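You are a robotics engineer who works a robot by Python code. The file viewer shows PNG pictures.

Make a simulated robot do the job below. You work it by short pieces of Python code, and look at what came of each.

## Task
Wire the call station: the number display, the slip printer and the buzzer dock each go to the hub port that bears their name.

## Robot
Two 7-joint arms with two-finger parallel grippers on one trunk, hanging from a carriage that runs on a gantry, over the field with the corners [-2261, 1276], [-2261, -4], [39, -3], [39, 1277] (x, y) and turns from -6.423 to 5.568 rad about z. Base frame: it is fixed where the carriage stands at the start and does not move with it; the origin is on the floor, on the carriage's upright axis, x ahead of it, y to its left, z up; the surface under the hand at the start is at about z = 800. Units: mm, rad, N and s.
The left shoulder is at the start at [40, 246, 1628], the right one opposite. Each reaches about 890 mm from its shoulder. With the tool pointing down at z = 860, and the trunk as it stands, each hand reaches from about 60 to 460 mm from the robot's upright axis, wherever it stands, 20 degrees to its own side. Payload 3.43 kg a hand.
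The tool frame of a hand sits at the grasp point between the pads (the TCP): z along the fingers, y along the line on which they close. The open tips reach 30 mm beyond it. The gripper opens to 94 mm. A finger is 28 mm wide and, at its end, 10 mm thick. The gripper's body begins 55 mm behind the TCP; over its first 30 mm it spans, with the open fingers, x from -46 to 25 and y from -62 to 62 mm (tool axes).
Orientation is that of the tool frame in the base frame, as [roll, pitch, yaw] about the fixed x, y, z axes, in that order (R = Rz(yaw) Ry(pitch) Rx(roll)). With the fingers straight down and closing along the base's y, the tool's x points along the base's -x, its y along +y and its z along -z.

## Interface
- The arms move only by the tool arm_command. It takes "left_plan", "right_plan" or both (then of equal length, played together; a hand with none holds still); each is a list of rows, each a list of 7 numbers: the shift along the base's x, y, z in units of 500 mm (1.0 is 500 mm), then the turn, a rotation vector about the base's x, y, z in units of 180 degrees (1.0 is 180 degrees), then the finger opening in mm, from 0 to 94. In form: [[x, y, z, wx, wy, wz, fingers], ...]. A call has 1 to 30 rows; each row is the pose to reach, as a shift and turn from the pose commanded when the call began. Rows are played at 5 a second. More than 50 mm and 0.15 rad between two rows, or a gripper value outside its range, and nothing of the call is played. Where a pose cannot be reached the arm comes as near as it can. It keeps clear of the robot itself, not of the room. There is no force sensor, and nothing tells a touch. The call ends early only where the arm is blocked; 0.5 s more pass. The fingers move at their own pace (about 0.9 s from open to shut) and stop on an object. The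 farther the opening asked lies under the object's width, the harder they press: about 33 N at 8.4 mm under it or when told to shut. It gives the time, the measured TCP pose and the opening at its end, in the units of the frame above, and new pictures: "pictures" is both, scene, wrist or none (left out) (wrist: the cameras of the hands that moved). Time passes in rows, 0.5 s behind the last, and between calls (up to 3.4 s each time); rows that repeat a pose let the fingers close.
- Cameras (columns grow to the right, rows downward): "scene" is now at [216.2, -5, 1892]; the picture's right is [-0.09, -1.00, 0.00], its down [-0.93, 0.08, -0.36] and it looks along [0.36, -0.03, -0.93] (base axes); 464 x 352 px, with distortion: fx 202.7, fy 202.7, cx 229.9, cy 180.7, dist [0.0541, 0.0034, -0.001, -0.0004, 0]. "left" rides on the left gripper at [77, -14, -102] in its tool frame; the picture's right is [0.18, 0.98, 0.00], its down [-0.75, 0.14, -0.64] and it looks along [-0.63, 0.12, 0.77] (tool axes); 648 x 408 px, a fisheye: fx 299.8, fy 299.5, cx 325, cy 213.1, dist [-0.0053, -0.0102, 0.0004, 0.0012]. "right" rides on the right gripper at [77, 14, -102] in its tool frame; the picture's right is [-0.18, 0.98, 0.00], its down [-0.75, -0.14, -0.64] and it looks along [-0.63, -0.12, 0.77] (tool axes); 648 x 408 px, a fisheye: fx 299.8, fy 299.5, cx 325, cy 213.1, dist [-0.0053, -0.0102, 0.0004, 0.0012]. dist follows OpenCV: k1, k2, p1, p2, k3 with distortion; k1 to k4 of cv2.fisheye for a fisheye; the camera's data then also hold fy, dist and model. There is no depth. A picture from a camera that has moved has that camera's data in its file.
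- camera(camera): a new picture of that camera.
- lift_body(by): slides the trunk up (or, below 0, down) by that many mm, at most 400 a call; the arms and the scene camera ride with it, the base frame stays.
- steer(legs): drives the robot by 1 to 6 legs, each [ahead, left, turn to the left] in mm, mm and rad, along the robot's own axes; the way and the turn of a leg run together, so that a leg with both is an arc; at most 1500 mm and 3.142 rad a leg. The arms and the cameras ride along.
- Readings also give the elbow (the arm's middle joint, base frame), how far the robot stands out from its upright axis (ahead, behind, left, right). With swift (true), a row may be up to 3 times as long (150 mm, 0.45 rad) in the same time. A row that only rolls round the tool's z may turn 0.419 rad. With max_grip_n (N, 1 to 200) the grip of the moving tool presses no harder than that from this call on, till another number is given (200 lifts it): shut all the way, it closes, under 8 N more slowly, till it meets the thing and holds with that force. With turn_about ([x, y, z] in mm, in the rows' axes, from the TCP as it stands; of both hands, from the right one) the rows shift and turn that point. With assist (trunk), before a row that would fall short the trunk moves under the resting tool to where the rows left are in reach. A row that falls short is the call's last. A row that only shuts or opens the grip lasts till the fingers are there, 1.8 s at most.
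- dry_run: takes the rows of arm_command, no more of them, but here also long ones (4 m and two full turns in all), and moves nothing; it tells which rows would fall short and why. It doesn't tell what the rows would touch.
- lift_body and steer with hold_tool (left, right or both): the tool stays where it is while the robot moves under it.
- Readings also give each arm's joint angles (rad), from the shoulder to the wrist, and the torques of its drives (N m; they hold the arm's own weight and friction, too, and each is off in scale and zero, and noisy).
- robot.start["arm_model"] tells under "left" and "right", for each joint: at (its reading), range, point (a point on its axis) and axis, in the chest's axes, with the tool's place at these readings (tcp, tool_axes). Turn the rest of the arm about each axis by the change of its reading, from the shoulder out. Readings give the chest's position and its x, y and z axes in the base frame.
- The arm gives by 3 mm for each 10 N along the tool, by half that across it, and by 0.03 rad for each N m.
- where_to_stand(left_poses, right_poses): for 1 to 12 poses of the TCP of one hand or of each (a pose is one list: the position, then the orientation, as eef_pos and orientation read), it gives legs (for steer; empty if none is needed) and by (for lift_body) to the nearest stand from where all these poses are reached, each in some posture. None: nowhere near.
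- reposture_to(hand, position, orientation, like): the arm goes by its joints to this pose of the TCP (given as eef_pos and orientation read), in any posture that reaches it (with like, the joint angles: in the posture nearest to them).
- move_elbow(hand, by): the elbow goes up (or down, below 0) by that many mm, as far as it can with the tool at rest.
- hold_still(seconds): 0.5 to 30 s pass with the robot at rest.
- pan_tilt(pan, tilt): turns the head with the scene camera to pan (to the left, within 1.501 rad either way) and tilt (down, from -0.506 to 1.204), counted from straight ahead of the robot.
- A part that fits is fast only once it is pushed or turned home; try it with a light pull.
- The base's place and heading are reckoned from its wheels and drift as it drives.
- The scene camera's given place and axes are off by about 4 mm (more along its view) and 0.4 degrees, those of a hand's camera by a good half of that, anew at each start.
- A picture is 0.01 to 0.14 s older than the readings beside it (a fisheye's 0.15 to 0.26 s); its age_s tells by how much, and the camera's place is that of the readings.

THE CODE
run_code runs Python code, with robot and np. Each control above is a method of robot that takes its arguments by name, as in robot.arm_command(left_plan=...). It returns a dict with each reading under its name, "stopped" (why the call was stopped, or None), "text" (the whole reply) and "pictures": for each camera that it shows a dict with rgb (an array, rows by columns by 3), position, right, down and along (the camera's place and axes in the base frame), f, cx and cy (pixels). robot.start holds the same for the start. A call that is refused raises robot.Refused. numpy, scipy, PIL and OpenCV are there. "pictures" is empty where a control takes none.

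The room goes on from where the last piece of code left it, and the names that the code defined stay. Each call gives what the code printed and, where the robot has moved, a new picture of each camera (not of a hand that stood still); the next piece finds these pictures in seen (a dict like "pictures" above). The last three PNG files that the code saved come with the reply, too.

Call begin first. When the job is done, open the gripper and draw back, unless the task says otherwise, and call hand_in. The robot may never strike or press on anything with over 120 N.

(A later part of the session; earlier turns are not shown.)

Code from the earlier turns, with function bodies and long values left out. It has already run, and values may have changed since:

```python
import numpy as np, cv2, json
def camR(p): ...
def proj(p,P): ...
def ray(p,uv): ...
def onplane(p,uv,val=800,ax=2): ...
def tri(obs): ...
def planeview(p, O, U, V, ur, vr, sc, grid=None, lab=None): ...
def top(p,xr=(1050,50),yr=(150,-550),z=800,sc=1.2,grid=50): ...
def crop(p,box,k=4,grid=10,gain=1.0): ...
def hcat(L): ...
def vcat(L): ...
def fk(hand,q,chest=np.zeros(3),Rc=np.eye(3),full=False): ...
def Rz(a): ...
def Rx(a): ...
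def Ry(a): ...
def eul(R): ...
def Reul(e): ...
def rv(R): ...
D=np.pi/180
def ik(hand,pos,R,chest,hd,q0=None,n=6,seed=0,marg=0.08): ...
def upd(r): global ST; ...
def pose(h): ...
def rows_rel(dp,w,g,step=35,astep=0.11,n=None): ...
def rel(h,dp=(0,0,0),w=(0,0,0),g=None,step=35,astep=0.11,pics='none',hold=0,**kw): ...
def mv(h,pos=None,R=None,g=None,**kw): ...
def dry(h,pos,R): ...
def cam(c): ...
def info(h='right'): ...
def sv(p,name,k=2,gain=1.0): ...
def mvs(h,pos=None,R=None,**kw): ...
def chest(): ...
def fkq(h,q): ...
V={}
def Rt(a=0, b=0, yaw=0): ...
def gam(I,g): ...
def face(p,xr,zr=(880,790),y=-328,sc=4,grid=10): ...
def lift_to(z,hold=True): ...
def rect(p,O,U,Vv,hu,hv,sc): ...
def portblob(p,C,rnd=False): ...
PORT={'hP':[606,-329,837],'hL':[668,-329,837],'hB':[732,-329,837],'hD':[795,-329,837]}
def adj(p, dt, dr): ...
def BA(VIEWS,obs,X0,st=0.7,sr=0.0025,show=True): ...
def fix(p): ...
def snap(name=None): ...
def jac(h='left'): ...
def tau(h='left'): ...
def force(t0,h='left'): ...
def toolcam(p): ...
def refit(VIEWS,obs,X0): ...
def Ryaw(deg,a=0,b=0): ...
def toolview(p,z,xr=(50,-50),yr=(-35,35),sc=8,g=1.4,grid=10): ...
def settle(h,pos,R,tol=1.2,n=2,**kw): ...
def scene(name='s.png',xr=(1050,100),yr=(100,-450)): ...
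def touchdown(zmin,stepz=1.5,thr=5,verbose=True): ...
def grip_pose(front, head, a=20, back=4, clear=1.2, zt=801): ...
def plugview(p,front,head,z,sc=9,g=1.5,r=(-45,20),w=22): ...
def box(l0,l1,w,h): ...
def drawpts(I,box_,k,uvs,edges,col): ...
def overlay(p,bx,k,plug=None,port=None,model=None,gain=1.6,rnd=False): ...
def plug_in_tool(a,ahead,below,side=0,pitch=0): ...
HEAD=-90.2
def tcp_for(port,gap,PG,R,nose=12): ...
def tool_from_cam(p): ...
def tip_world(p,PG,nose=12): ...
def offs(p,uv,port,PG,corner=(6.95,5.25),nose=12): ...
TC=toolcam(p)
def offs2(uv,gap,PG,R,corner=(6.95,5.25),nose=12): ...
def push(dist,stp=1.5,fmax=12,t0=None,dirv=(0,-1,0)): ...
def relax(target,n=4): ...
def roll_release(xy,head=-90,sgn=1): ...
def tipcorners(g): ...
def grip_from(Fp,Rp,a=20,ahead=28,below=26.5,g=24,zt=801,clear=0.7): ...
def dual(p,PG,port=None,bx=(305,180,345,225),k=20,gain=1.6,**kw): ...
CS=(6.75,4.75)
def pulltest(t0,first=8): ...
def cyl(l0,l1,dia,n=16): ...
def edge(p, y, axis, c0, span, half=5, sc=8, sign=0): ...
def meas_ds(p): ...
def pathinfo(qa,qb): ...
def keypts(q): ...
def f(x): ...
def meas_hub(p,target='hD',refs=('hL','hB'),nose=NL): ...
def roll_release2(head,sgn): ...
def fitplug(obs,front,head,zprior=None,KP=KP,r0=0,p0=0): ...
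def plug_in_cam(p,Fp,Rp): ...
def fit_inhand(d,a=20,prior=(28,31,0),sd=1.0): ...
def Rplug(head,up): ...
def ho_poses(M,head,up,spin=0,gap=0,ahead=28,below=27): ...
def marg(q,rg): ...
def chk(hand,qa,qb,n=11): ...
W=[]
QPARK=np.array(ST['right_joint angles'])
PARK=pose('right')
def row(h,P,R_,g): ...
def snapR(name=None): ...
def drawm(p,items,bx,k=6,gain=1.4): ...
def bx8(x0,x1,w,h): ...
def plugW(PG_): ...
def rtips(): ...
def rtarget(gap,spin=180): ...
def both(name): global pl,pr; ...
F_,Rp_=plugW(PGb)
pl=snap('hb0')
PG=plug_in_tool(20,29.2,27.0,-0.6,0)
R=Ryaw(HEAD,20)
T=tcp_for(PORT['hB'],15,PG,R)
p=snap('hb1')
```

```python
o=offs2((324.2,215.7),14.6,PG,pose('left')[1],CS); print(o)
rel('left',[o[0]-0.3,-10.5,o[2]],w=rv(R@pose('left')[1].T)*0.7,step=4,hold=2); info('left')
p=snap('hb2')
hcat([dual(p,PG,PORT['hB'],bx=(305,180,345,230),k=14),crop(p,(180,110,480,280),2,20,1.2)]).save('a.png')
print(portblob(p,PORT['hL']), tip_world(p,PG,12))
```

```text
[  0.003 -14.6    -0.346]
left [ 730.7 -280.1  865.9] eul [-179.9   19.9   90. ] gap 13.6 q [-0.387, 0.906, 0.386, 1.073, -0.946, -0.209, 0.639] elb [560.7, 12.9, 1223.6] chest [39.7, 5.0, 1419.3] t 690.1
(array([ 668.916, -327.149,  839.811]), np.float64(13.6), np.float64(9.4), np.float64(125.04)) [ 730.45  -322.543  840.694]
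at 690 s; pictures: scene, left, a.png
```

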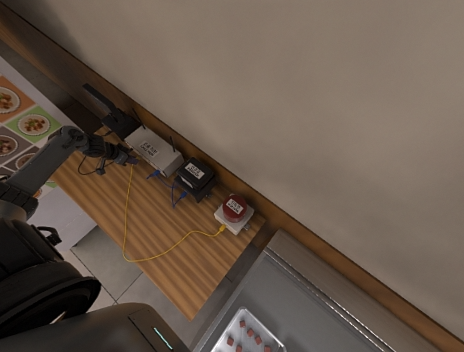

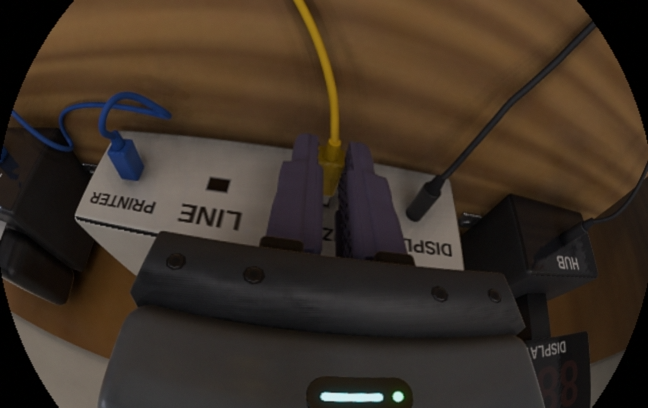

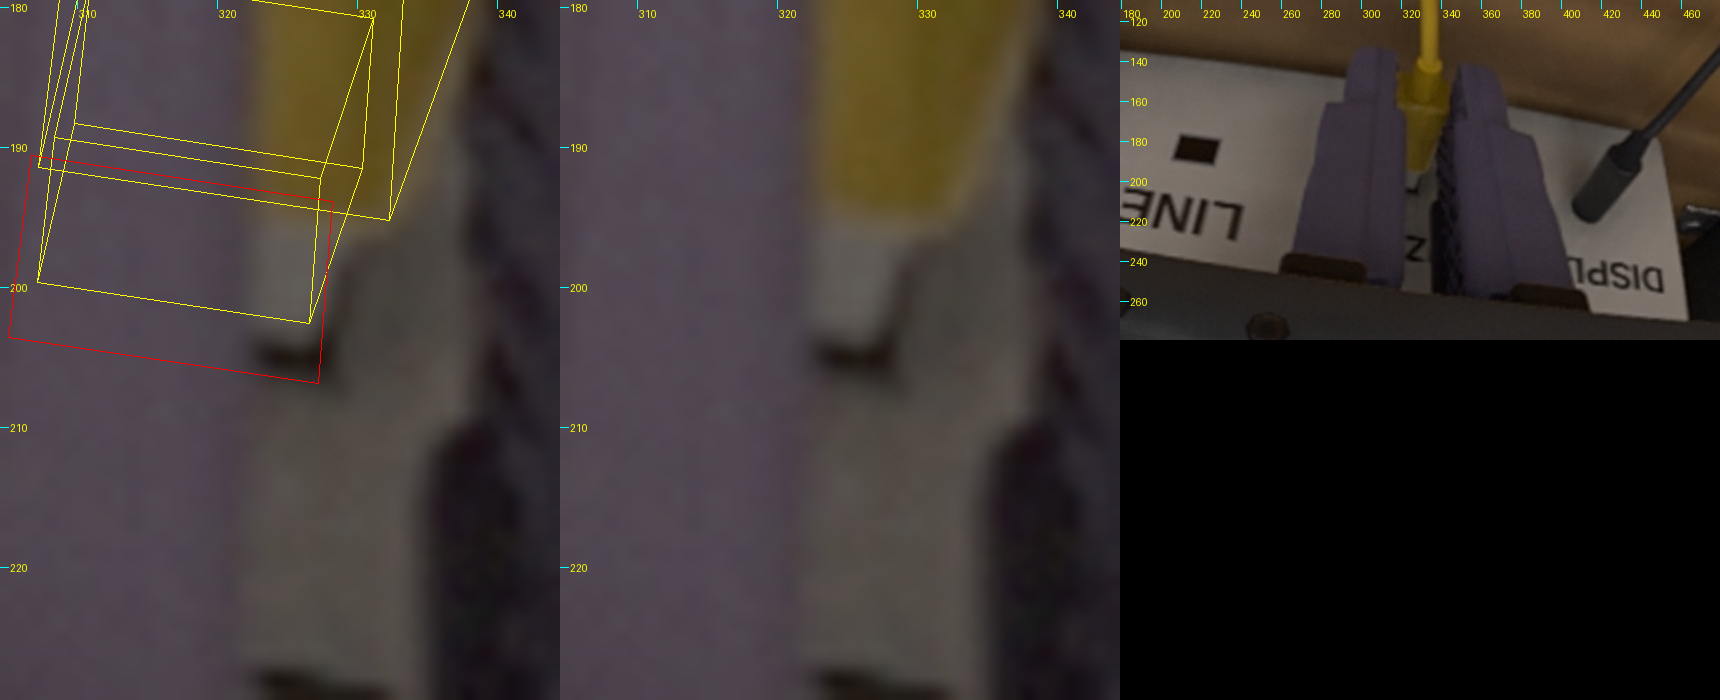

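```python
PG=plug_in_tool(20,29.4,26.5,-0.4,0)
print(proj(TC,PG[0]+PG[1]@np.array([12,5.8,4])))
o=offs2((328.2,206.5),5.0,PG,pose('left')[1],CS); print(o)
rel('left',[o[0]-0.2,-1.5,o[2]+0.3],hold=2); info('left')
p=snap('hb3')
hcat([dual(p,PG,PORT['hB'],bx=(305,180,345,230),k=14),crop(p,(180,110,480,280),2,20,1.2)]).save('a.png')
print(portblob(p,PORT['hL']), tip_world(p,PG,12))
```

```text
[326.776 203.967]
[ 0.741 -5.    -2.259]
left [ 730.8 -283.6  866.2] eul [-179.9   20.1   89.8] gap 13.6 q [-0.379, 0.906, 0.379, 1.065, -0.942, -0.208, 0.634] elb [556.6, 8.4, 1224.9] chest [39.8, 5.1, 1419.3] t 690.8
(array([ 668.429, -327.149,  839.491]), np.float64(13.4), np.float64(9.4), np.float64(121.6)) [ 730.504 -324.397  839.451]
at 691 s; pictures: scene, a.png
```

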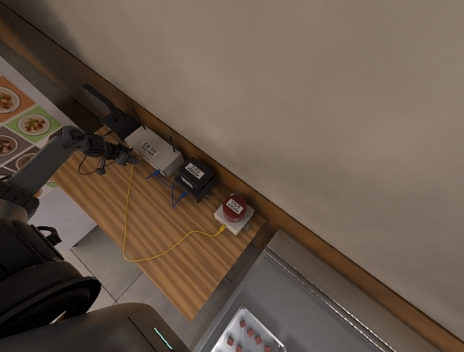

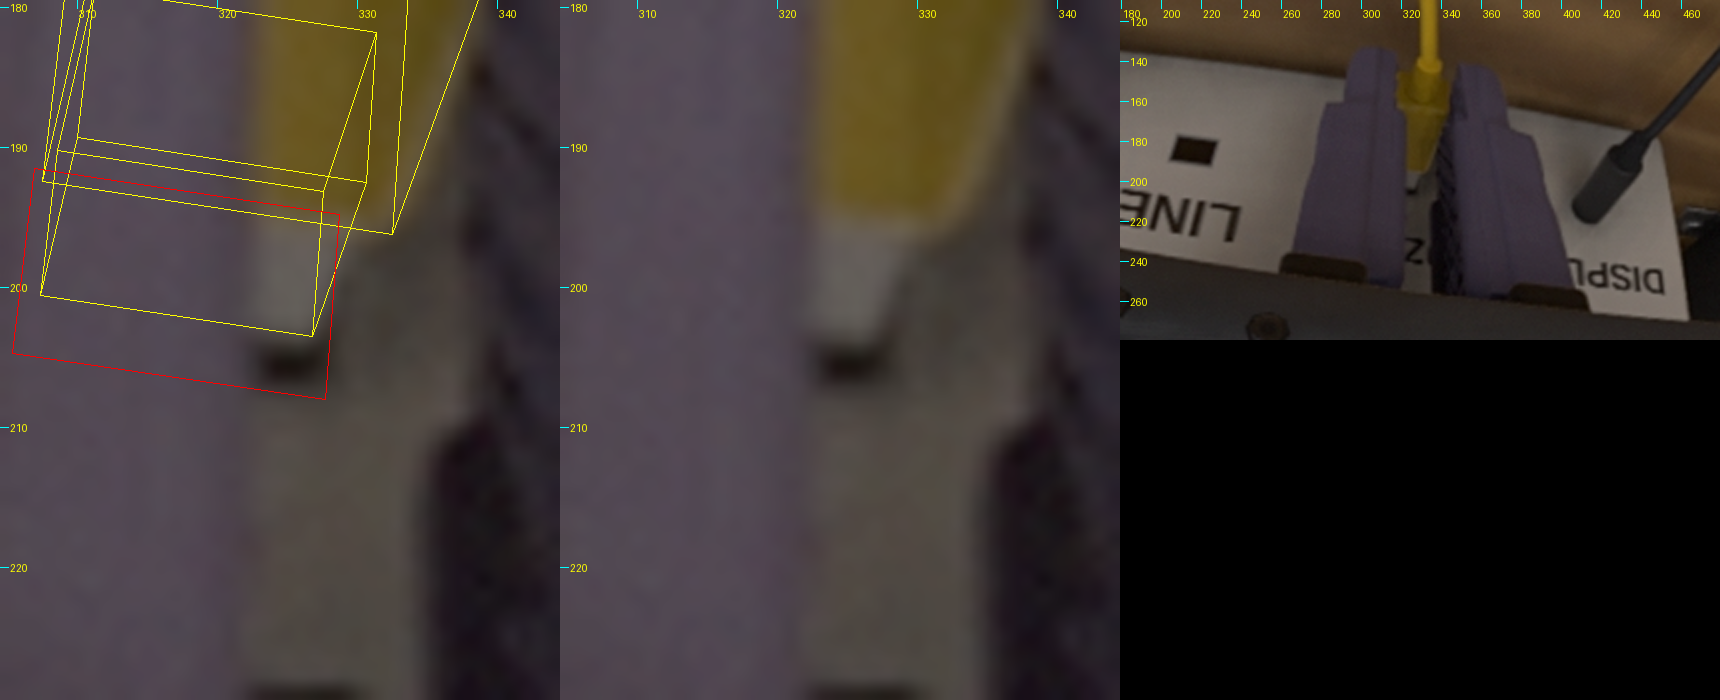

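```python
print(offs2((327.5,207.0),3.0,PG,pose('left')[1],CS))
t0,dd=push(9,fmax=7)
p=snap('hb4')
hcat([dual(p,PG,PORT['hB'],bx=(305,180,345,230),k=14),crop(p,(180,110,480,280),2,20,1.2)]).save('a.png')
print(portblob(p,PORT['hL']), tip_world(p,PG,12))
```

```text
[ 0.041 -3.    -0.591]
1.5 [731.0, -283.8, 866.3] moved 0.2 [0. 0. 0.]
3.0 [730.6, -284.0, 865.7] moved 0.4 [-2.5  1.3  2.5]
4.5 [730.8, -284.2, 865.8] moved 0.6 [-0.3 -4.  -3.3]
6.0 [731.0, -284.4, 866.0] moved 0.8 [ 0.3 -7.5 -7. ]
(array([ 669.014, -327.149,  840.525]), np.float64(13.4), np.float64(9.4), np.float64(121.56)) [ 731.414 -325.672  840.229]
at 693 s; pictures: scene, a.png
```

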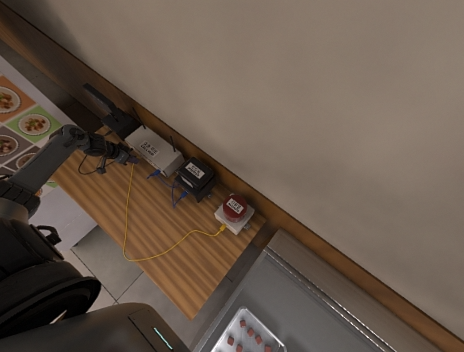

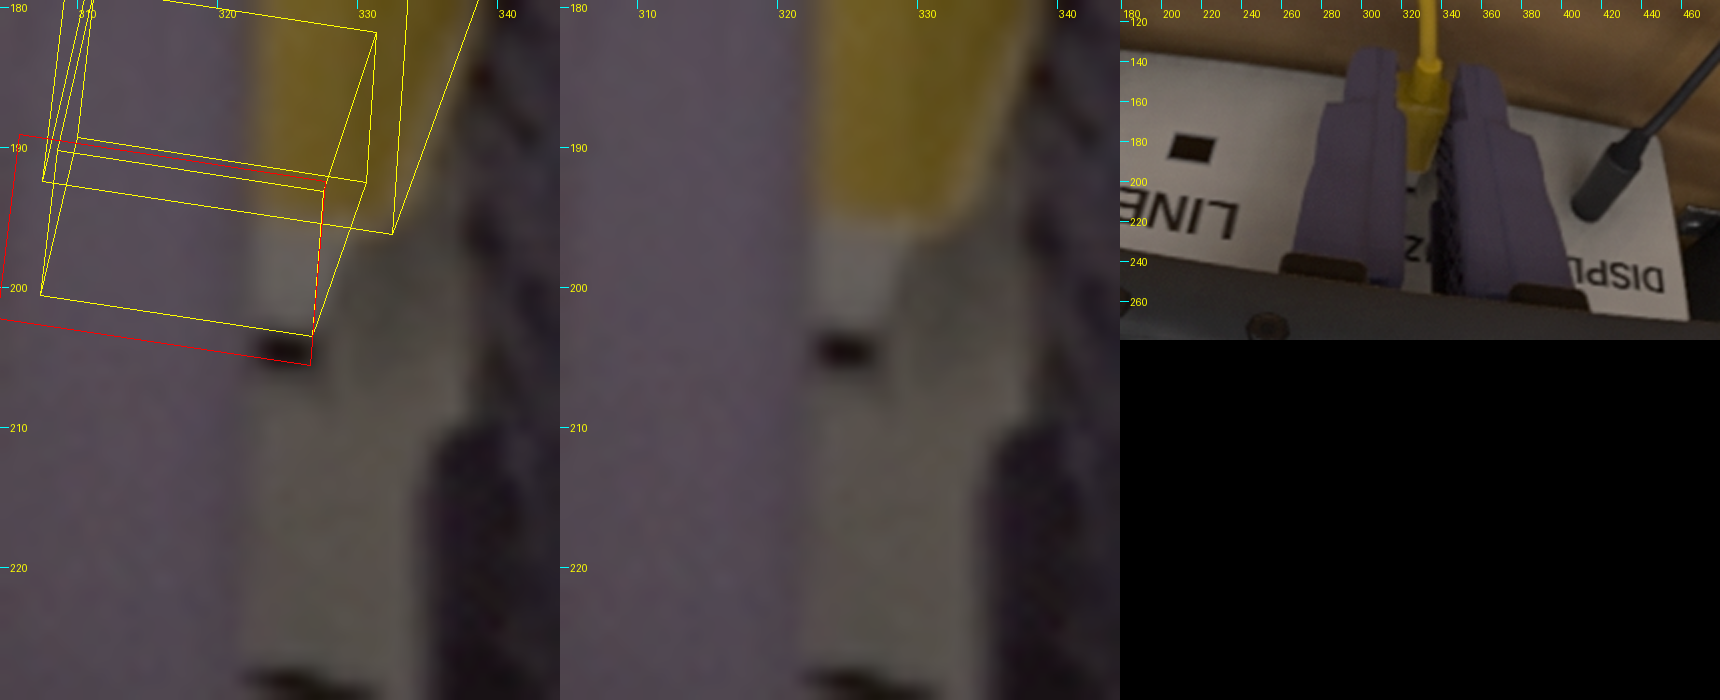

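```python
rel('left',[0,7.5,0],step=3,hold=2); info('left')
p1=snap('hb5')
rel('left',[-0.7,0,0.8],hold=2); info('left')
p=snap('hb6')
hcat([crop(q,(310,185,345,220),18,5,1.8) for q in (V['hb4'],p1,p)]).save('a.png')
for q in (V['hb3'],V['hb4'],p1,p):
    b=portblob(q,PORT['hL']); print(b, b[0]-tip_world(q,PG,12))
```

```text
left [ 731.  -281.5  865.8] eul [-180.    20.    89.9] gap 13.6 q [-0.382, 0.906, 0.379, 1.063, -0.942, -0.206, 0.634] elb [558.7, 7.0, 1225.8] chest [39.0, 3.4, 1419.7] t 694.2
left [ 731.4 -281.9  865. ] eul [-180.    20.    89.9] gap 13.6 q [-0.386, 0.906, 0.382, 1.068, -0.944, -0.206, 0.635] elb [557.4, 8.8, 1223.1] chest [39.0, 3.4, 1419.8] t 694.9
(array([ 668.429, -327.149,  839.491]), np.float64(13.4), np.float64(9.4), np.float64(121.6)) [-62.075  -2.752   0.04 ]
(array([ 669.014, -327.149,  840.525]), np.float64(13.4), np.float64(9.4), np.float64(121.56)) [-62.4    -1.476   0.297]
(array([ 668.502, -327.149,  838.003]), np.float64(13.6), np.float64(9.4), np.float64(124.92)) [-61.714  -5.478   0.171]
(array([ 667.546, -327.149,  838.435]), np.float64(13.4), np.float64(9.4), np.float64(123.68)) [-62.151  -3.959  -0.135]
at 695 s; pictures: scene, a.png
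```

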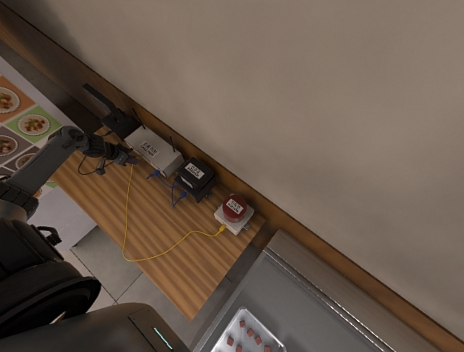

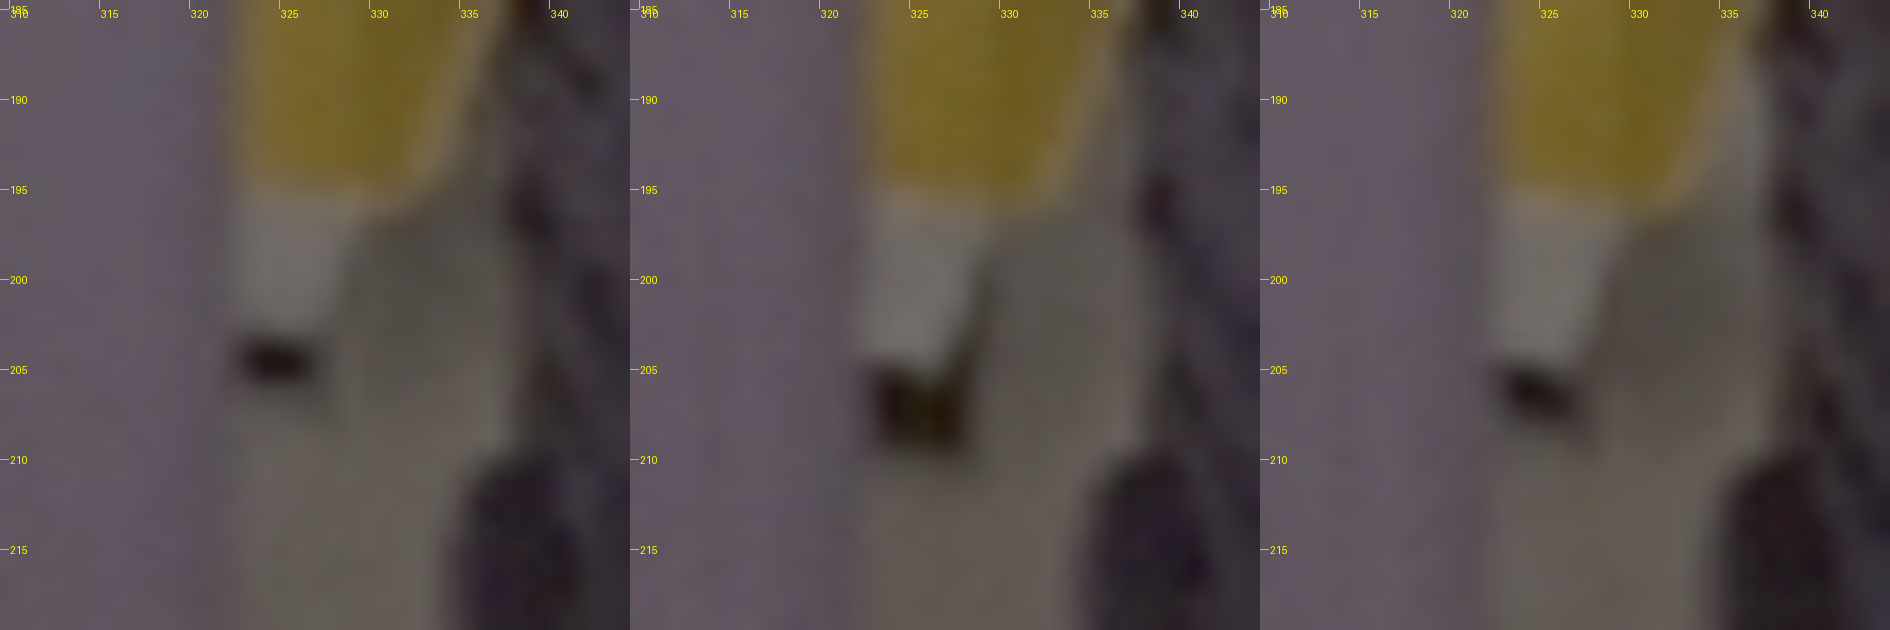

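```python
for i in range(4):
    b=portblob(p,PORT['hL']); e=(b[0]-tip_world(p,PG,12))[0]+61.6
    print('ex',e)
    if abs(e)<0.3: break
    rel('left',[e*1.2,0,0],hold=2); p=snap('hb7'); info('left')
b=portblob(p,PORT['hL']); print(b, b[0]-tip_world(p,PG,12))
hcat([crop(q,(310,185,345,220),18,5,1.8) for q in (V['hb5'],p)]).save('a.png')
```

```text
ex -0.5511461315549226
left [ 730.1 -283.1  864.9] eul [-180.    20.    89.9] gap 13.6 q [-0.384, 0.906, 0.38, 1.07, -0.944, -0.208, 0.637] elb [557.7, 11.4, 1220.2] chest [39.0, 3.4, 1419.8] t 695.6
ex 0.22456447302486282
(array([ 668.422, -327.149,  840.589]), np.float64(13.4), np.float64(9.4), np.float64(123.2)) [-61.375  -3.64   -0.086]
at 696 s; pictures: scene, a.png
```

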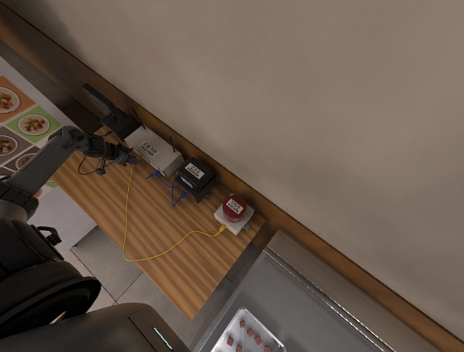

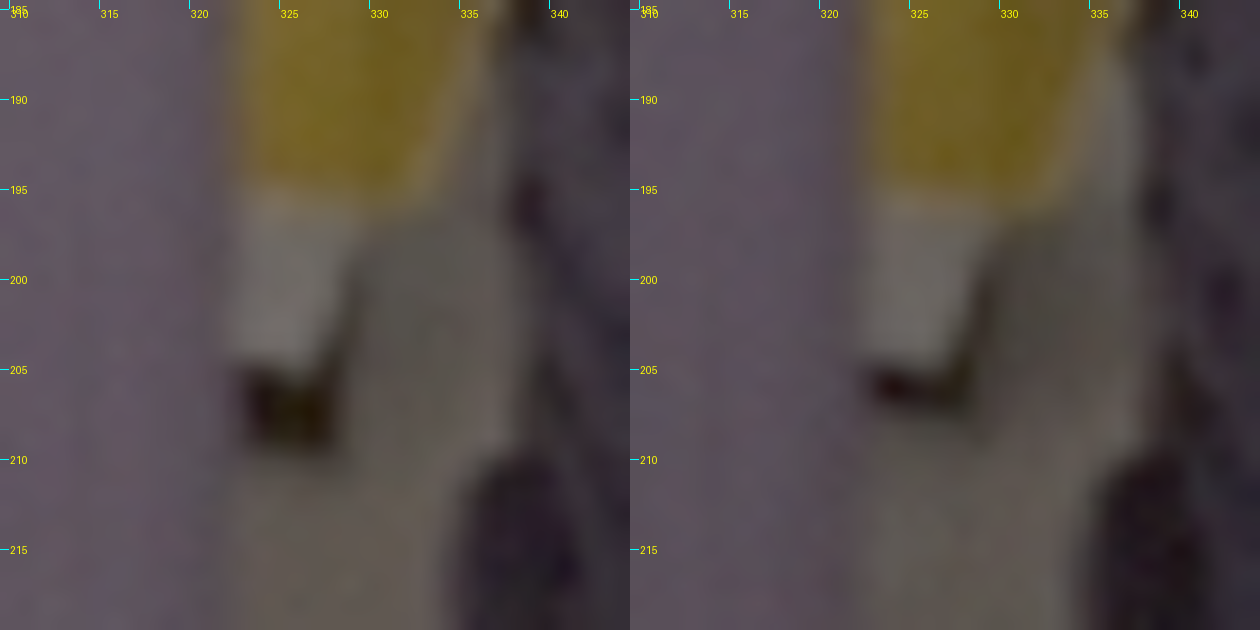

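```python
t0,dd=push(9,fmax=7)
p=snap('hb8')
b=portblob(p,PORT['hL']); print(b, b[0]-tip_world(p,PG,12))
hcat([crop(q,(310,185,345,220),18,5,1.8) for q in (V['hb4'],p)]).save('a.png')
```

```text
1.5 [730.9, -283.1, 866.9] moved 0.0 [0. 0. 0.]
3.0 [730.7, -285.3, 866.4] moved 2.2 [0.  0.2 0.8]
4.5 [730.8, -285.1, 866.7] moved 2.0 [-1.1 -0.2  1.8]
6.0 [730.7, -285.6, 866.9] moved 2.5 [-1.4 -0.9  3.8]
7.5 [729.7, -287.9, 865.5] moved 4.8 [-1.3 -0.9  1.5]
9.0 [731.6, -288.3, 866.3] moved 5.2 [-0.6 -2.1  0.3]
(array([ 668.437, -327.149,  838.809]), np.float64(13.4), np.float64(9.4), np.float64(122.88)) [-61.758   2.45   -0.582]
at 699 s; pictures: scene, left, a.png
```

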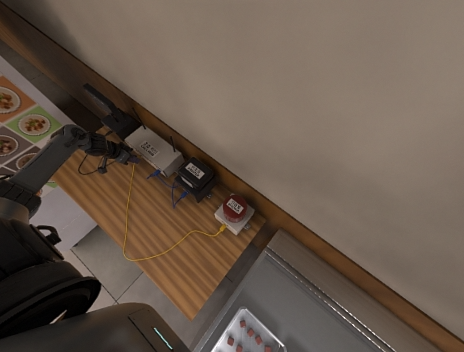

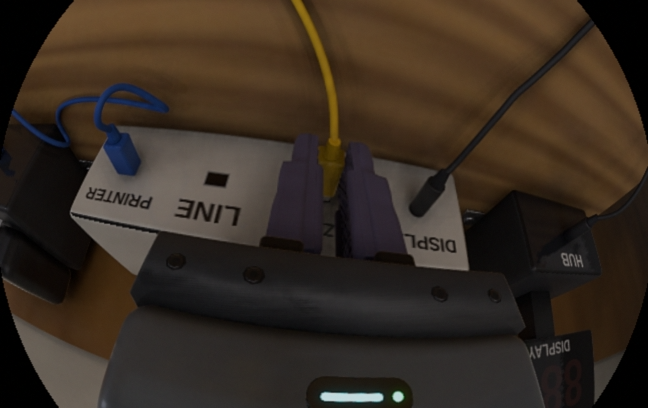

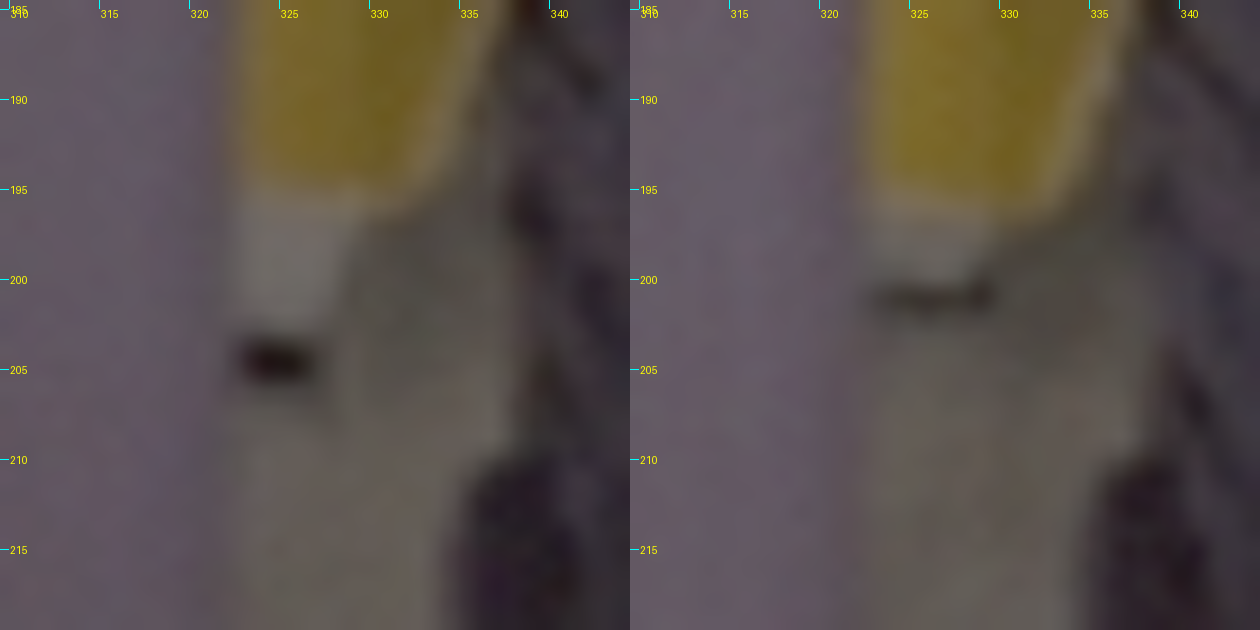

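```python
t0,dd=push(19.5,fmax=21,t0=t0)
p=snap('hb9')
hcat([crop(q,(310,185,345,220),18,5,1.8) for q in (V['hb8'],p)]).save('a.png')
```

```text
1.5 [731.6, -288.6, 866.3] moved 0.3 [-0.6 -3.   0.7]
3.0 [730.6, -289.8, 866.6] moved 1.5 [-0.4 -6.7 -2.5]
4.5 [730.8, -290.3, 866.6] moved 2.0 [ 0.7 -6.5 -1.6]
6.0 [729.9, -290.6, 868.5] moved 2.3 [ 1.8 -9.9 -3.7]
7.5 [730.5, -294.7, 867.0] moved 6.4 [ 1.8 -9.  -5.9]
9.0 [730.5, -294.9, 867.1] moved 6.6 [ 1.1 -8.5 -2.1]
10.5 [730.6, -295.0, 867.2] moved 6.7 [  0.9 -10.3  -3.2]
12.0 [730.6, -295.1, 867.3] moved 6.8 [  0.8 -12.9  -3.3]
13.5 [731.0, -296.5, 867.0] moved 8.2 [  0.7 -14.9  -4.7]
15.0 [730.9, -296.5, 867.1] moved 8.2 [  0.3 -17.9  -7.3]
16.5 [731.0, -296.6, 867.0] moved 8.3 [  2.  -21.8 -10.8]
at 704 s; pictures: scene, left, a.png
```

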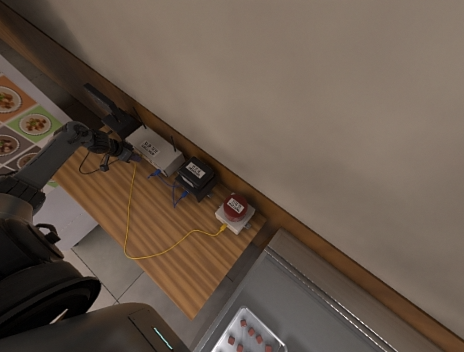

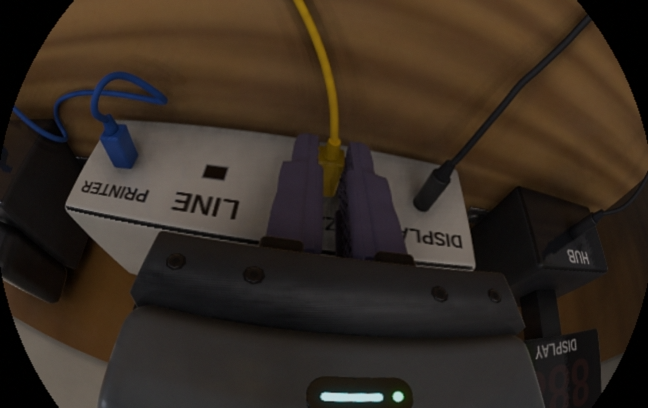

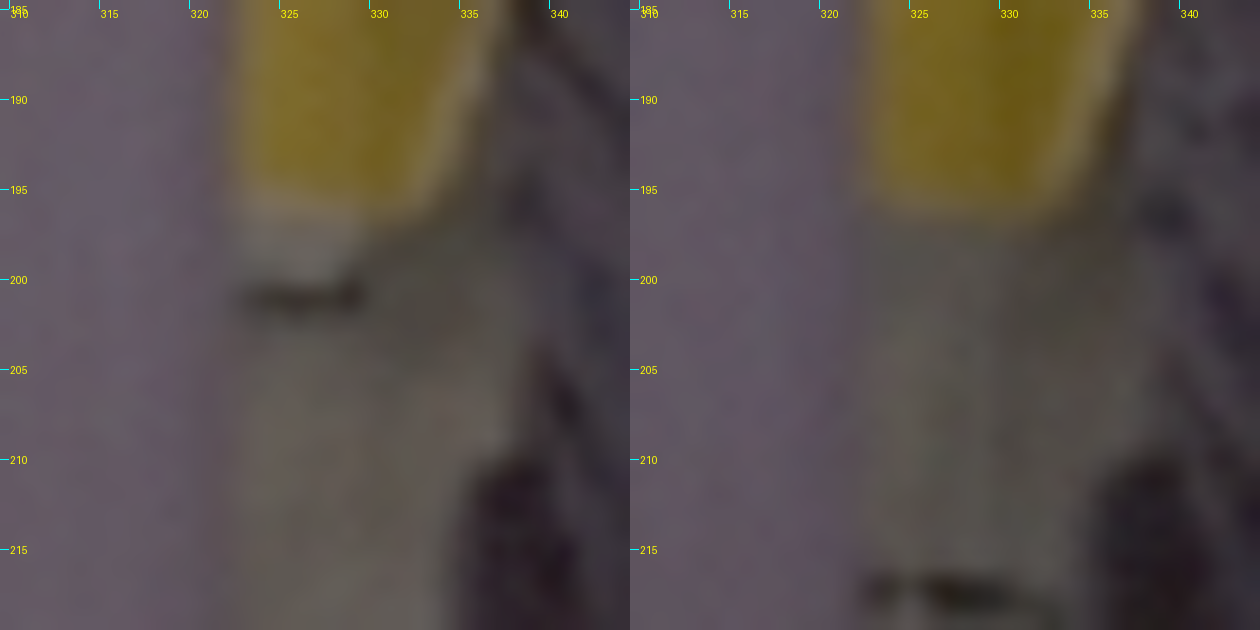

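```python
back=pulltest(t0,9); print(back)
p=snap('hb10')
hcat([crop(q,(310,185,345,220),18,5,1.8) for q in (V['hb9'],p)]).save('a.png')
```

```text
relaxed [730.9, -296.3, 866.7] [ 1.2 -4.3  0.1]
relaxed [730.7, -296.2, 866.6] [-1.3 -3.8 -0.2]
relaxed [730.8, -296.0, 866.5] [-0.8 -0.7  0.9]
relaxed [730.8, -294.3, 868.3] [-1.   2.9  1.7]
13.5
at 707 s; pictures: scene, a.png
```

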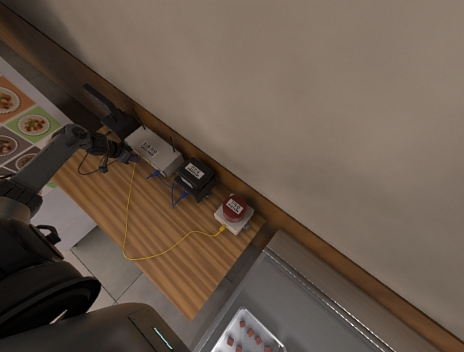

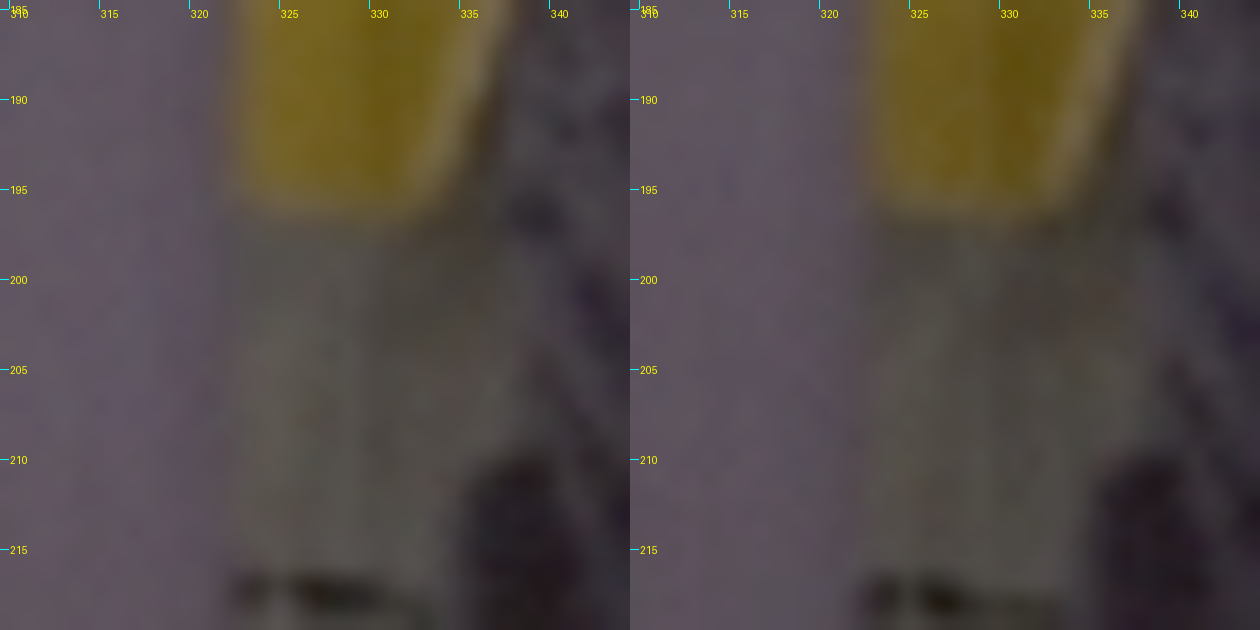

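```python
relax([0,-9,0]); relax([0,5,0])
rel('left',g=32,hold=4)
rel('left',[0,3,48],step=10)
p=snap('hb11'); info('left')
sv(p,'a.png',2,1.2)
```

```text
relaxed [730.8, -294.6, 868.7] [-0.4 -9.6 -2.8]
relaxed [730.8, -294.5, 868.6] [ 0.8 -6.4 -3.5]
left [ 729.2 -295.9  913.3] eul [-179.8   20.1   89.8] gap 31.7 q [-0.457, 0.946, 0.487, 1.204, -1.037, -0.243, 0.75] elb [568.8, 19.9, 1238.5] chest [39.3, 4.3, 1419.5] t 711.4
at 711 s; pictures: scene, left, a.png
```

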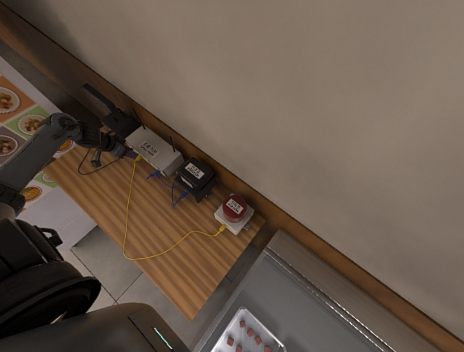

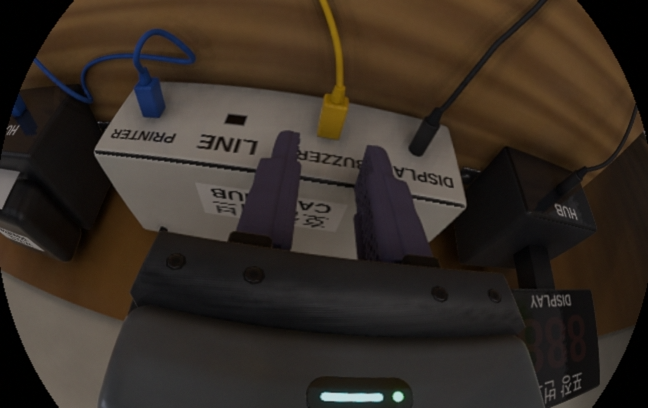

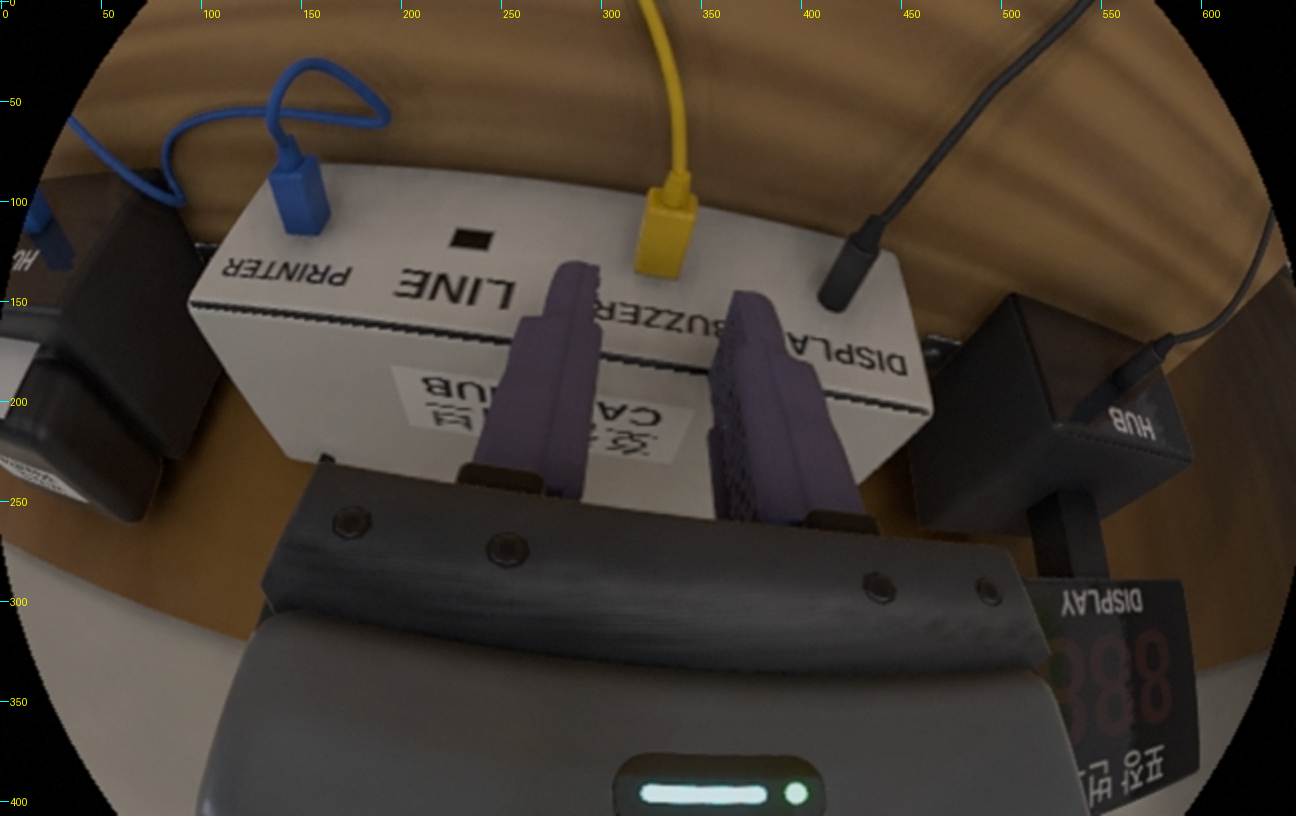

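```python
rel('left',[0,70,30],g=94,step=20,hold=2)
pA=snap('fin1')
mvs('left',[600,-150,980],Ryaw(-90,15),step=25)
lift_to(1540)
mvs('left',[420,-20,960],Ryaw(-90,0),step=25); info('left')
pB=snap('fin2')
sv(pA,'a.png',2,1.3)
hcat([top(pB,(700,150),(120,-350),z=803,sc=1.6),scene()]).save('b.png')
```

```text
mv err [-0.8 -3.8 -0.2] [-0.003  0.003  0.005]
left [420.2 -19.  960.8] eul [-180.     0.2   89.8] gap 93.9 q [-1.122, 0.218, 0.403, 2.046, -0.709, -0.827, 0.576] elb [372.9, 245.1, 1370.2] chest [39.5, 4.1, 1540.2] t 719.4
at 719 s; pictures: scene, right, left, a.png, b.png
```

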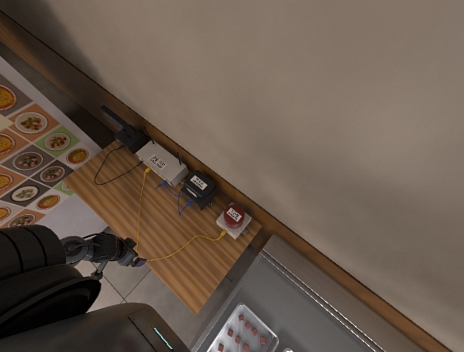

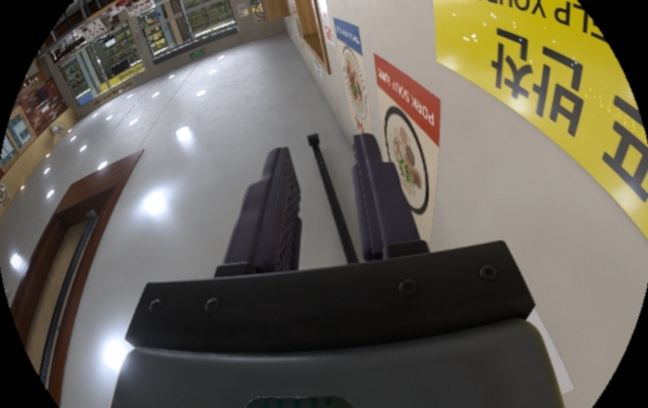

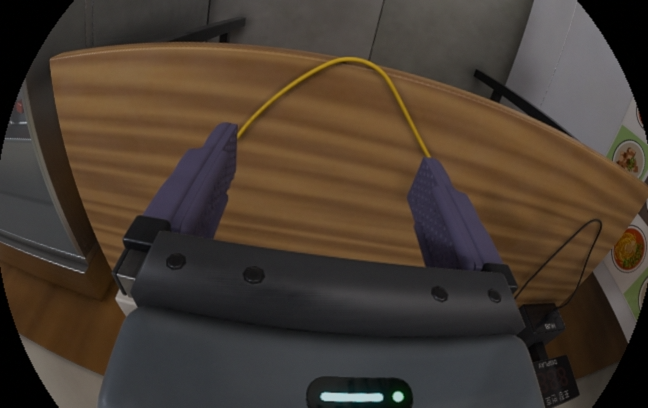

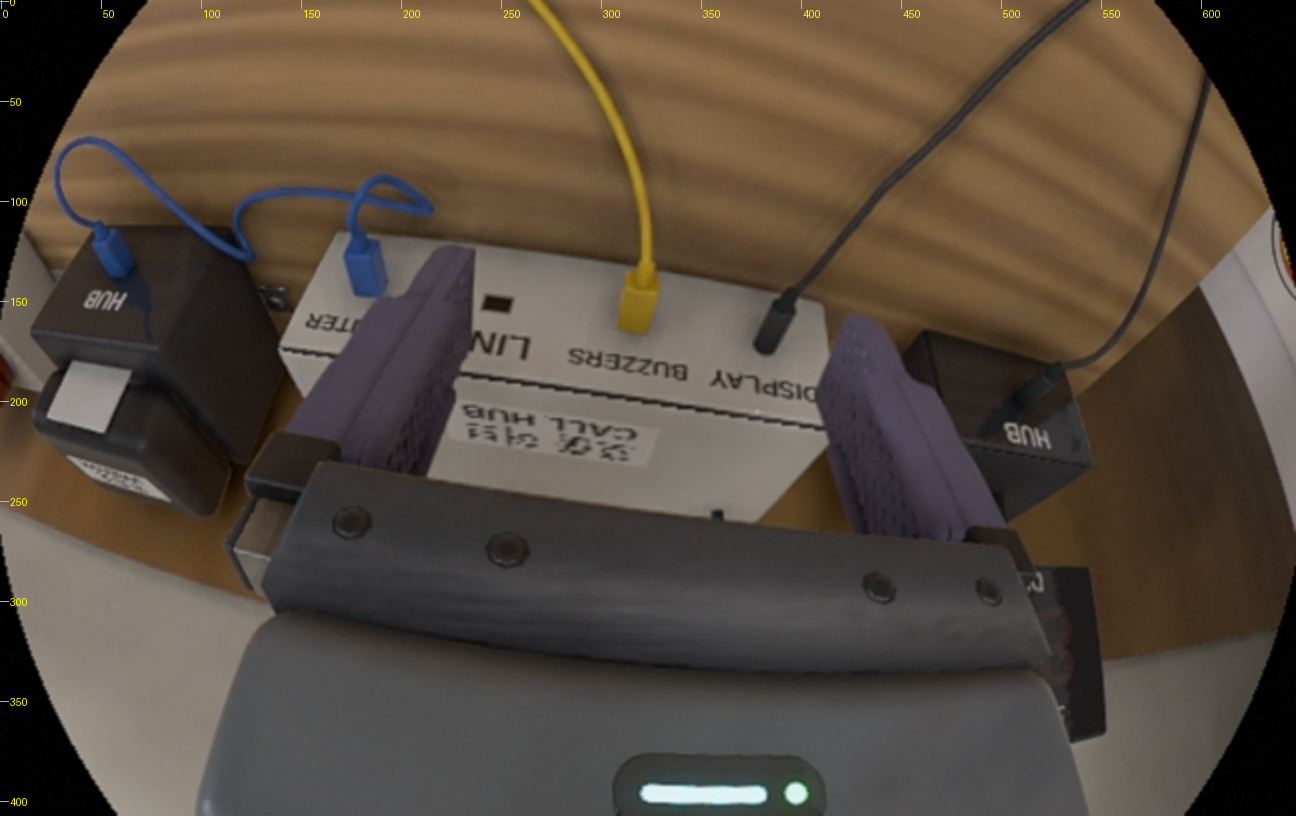

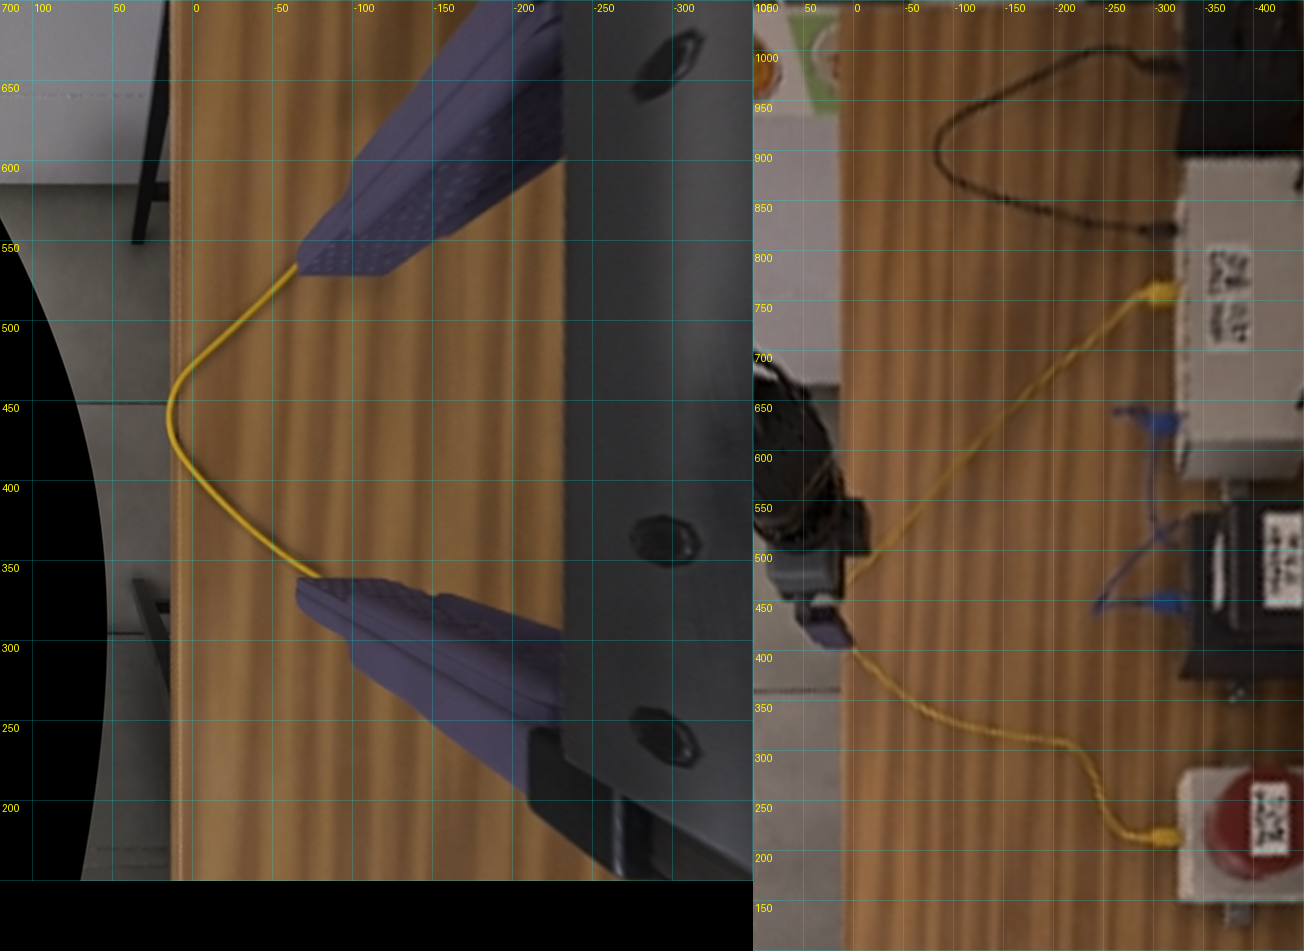

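```python
mvs('left',[320,-200,970],Ryaw(-90,20),step=25)
pC=snap('fin3'); sv(pC,'a.png',2,1.3)
mvs('left',[520,-120,1090],Ryaw(-90,15),step=25)
rel('right',g=94,hold=4)
upd(robot.hold_still(seconds=3))
pD=snap('fin4'); sv(pD,'b.png',2,1.3)
hcat([crop(V['fin1'],(470,150,560,240),8,10,2.0),crop(V['fin1'],(350,120,440,210),8,10,1.5)]).save('c.png')
info('left'); info('right')
```

```text
left [ 519.2 -118.8 1090.7] eul [179.9  15.1  89.8] gap 93.9 q [-1.042, 0.344, 0.888, 2.21, -1.227, -0.548, 0.974] elb [425.1, 218.8, 1363.0] chest [40.3, 4.5, 1539.0] t 729.2
right [-951.6 -200.9 1556.1] eul [  -2.2   85.1 -171.9] gap 93.5 q [0.066, 0.859, 1.19, 1.412, 0.106, -0.609, 0.15] elb [-481.5, -59.9, 1341.0] chest [40.3, 4.5, 1539.0] t 729.2
at 729 s; pictures: scene, right, left, a.png, b.png, c.png
```

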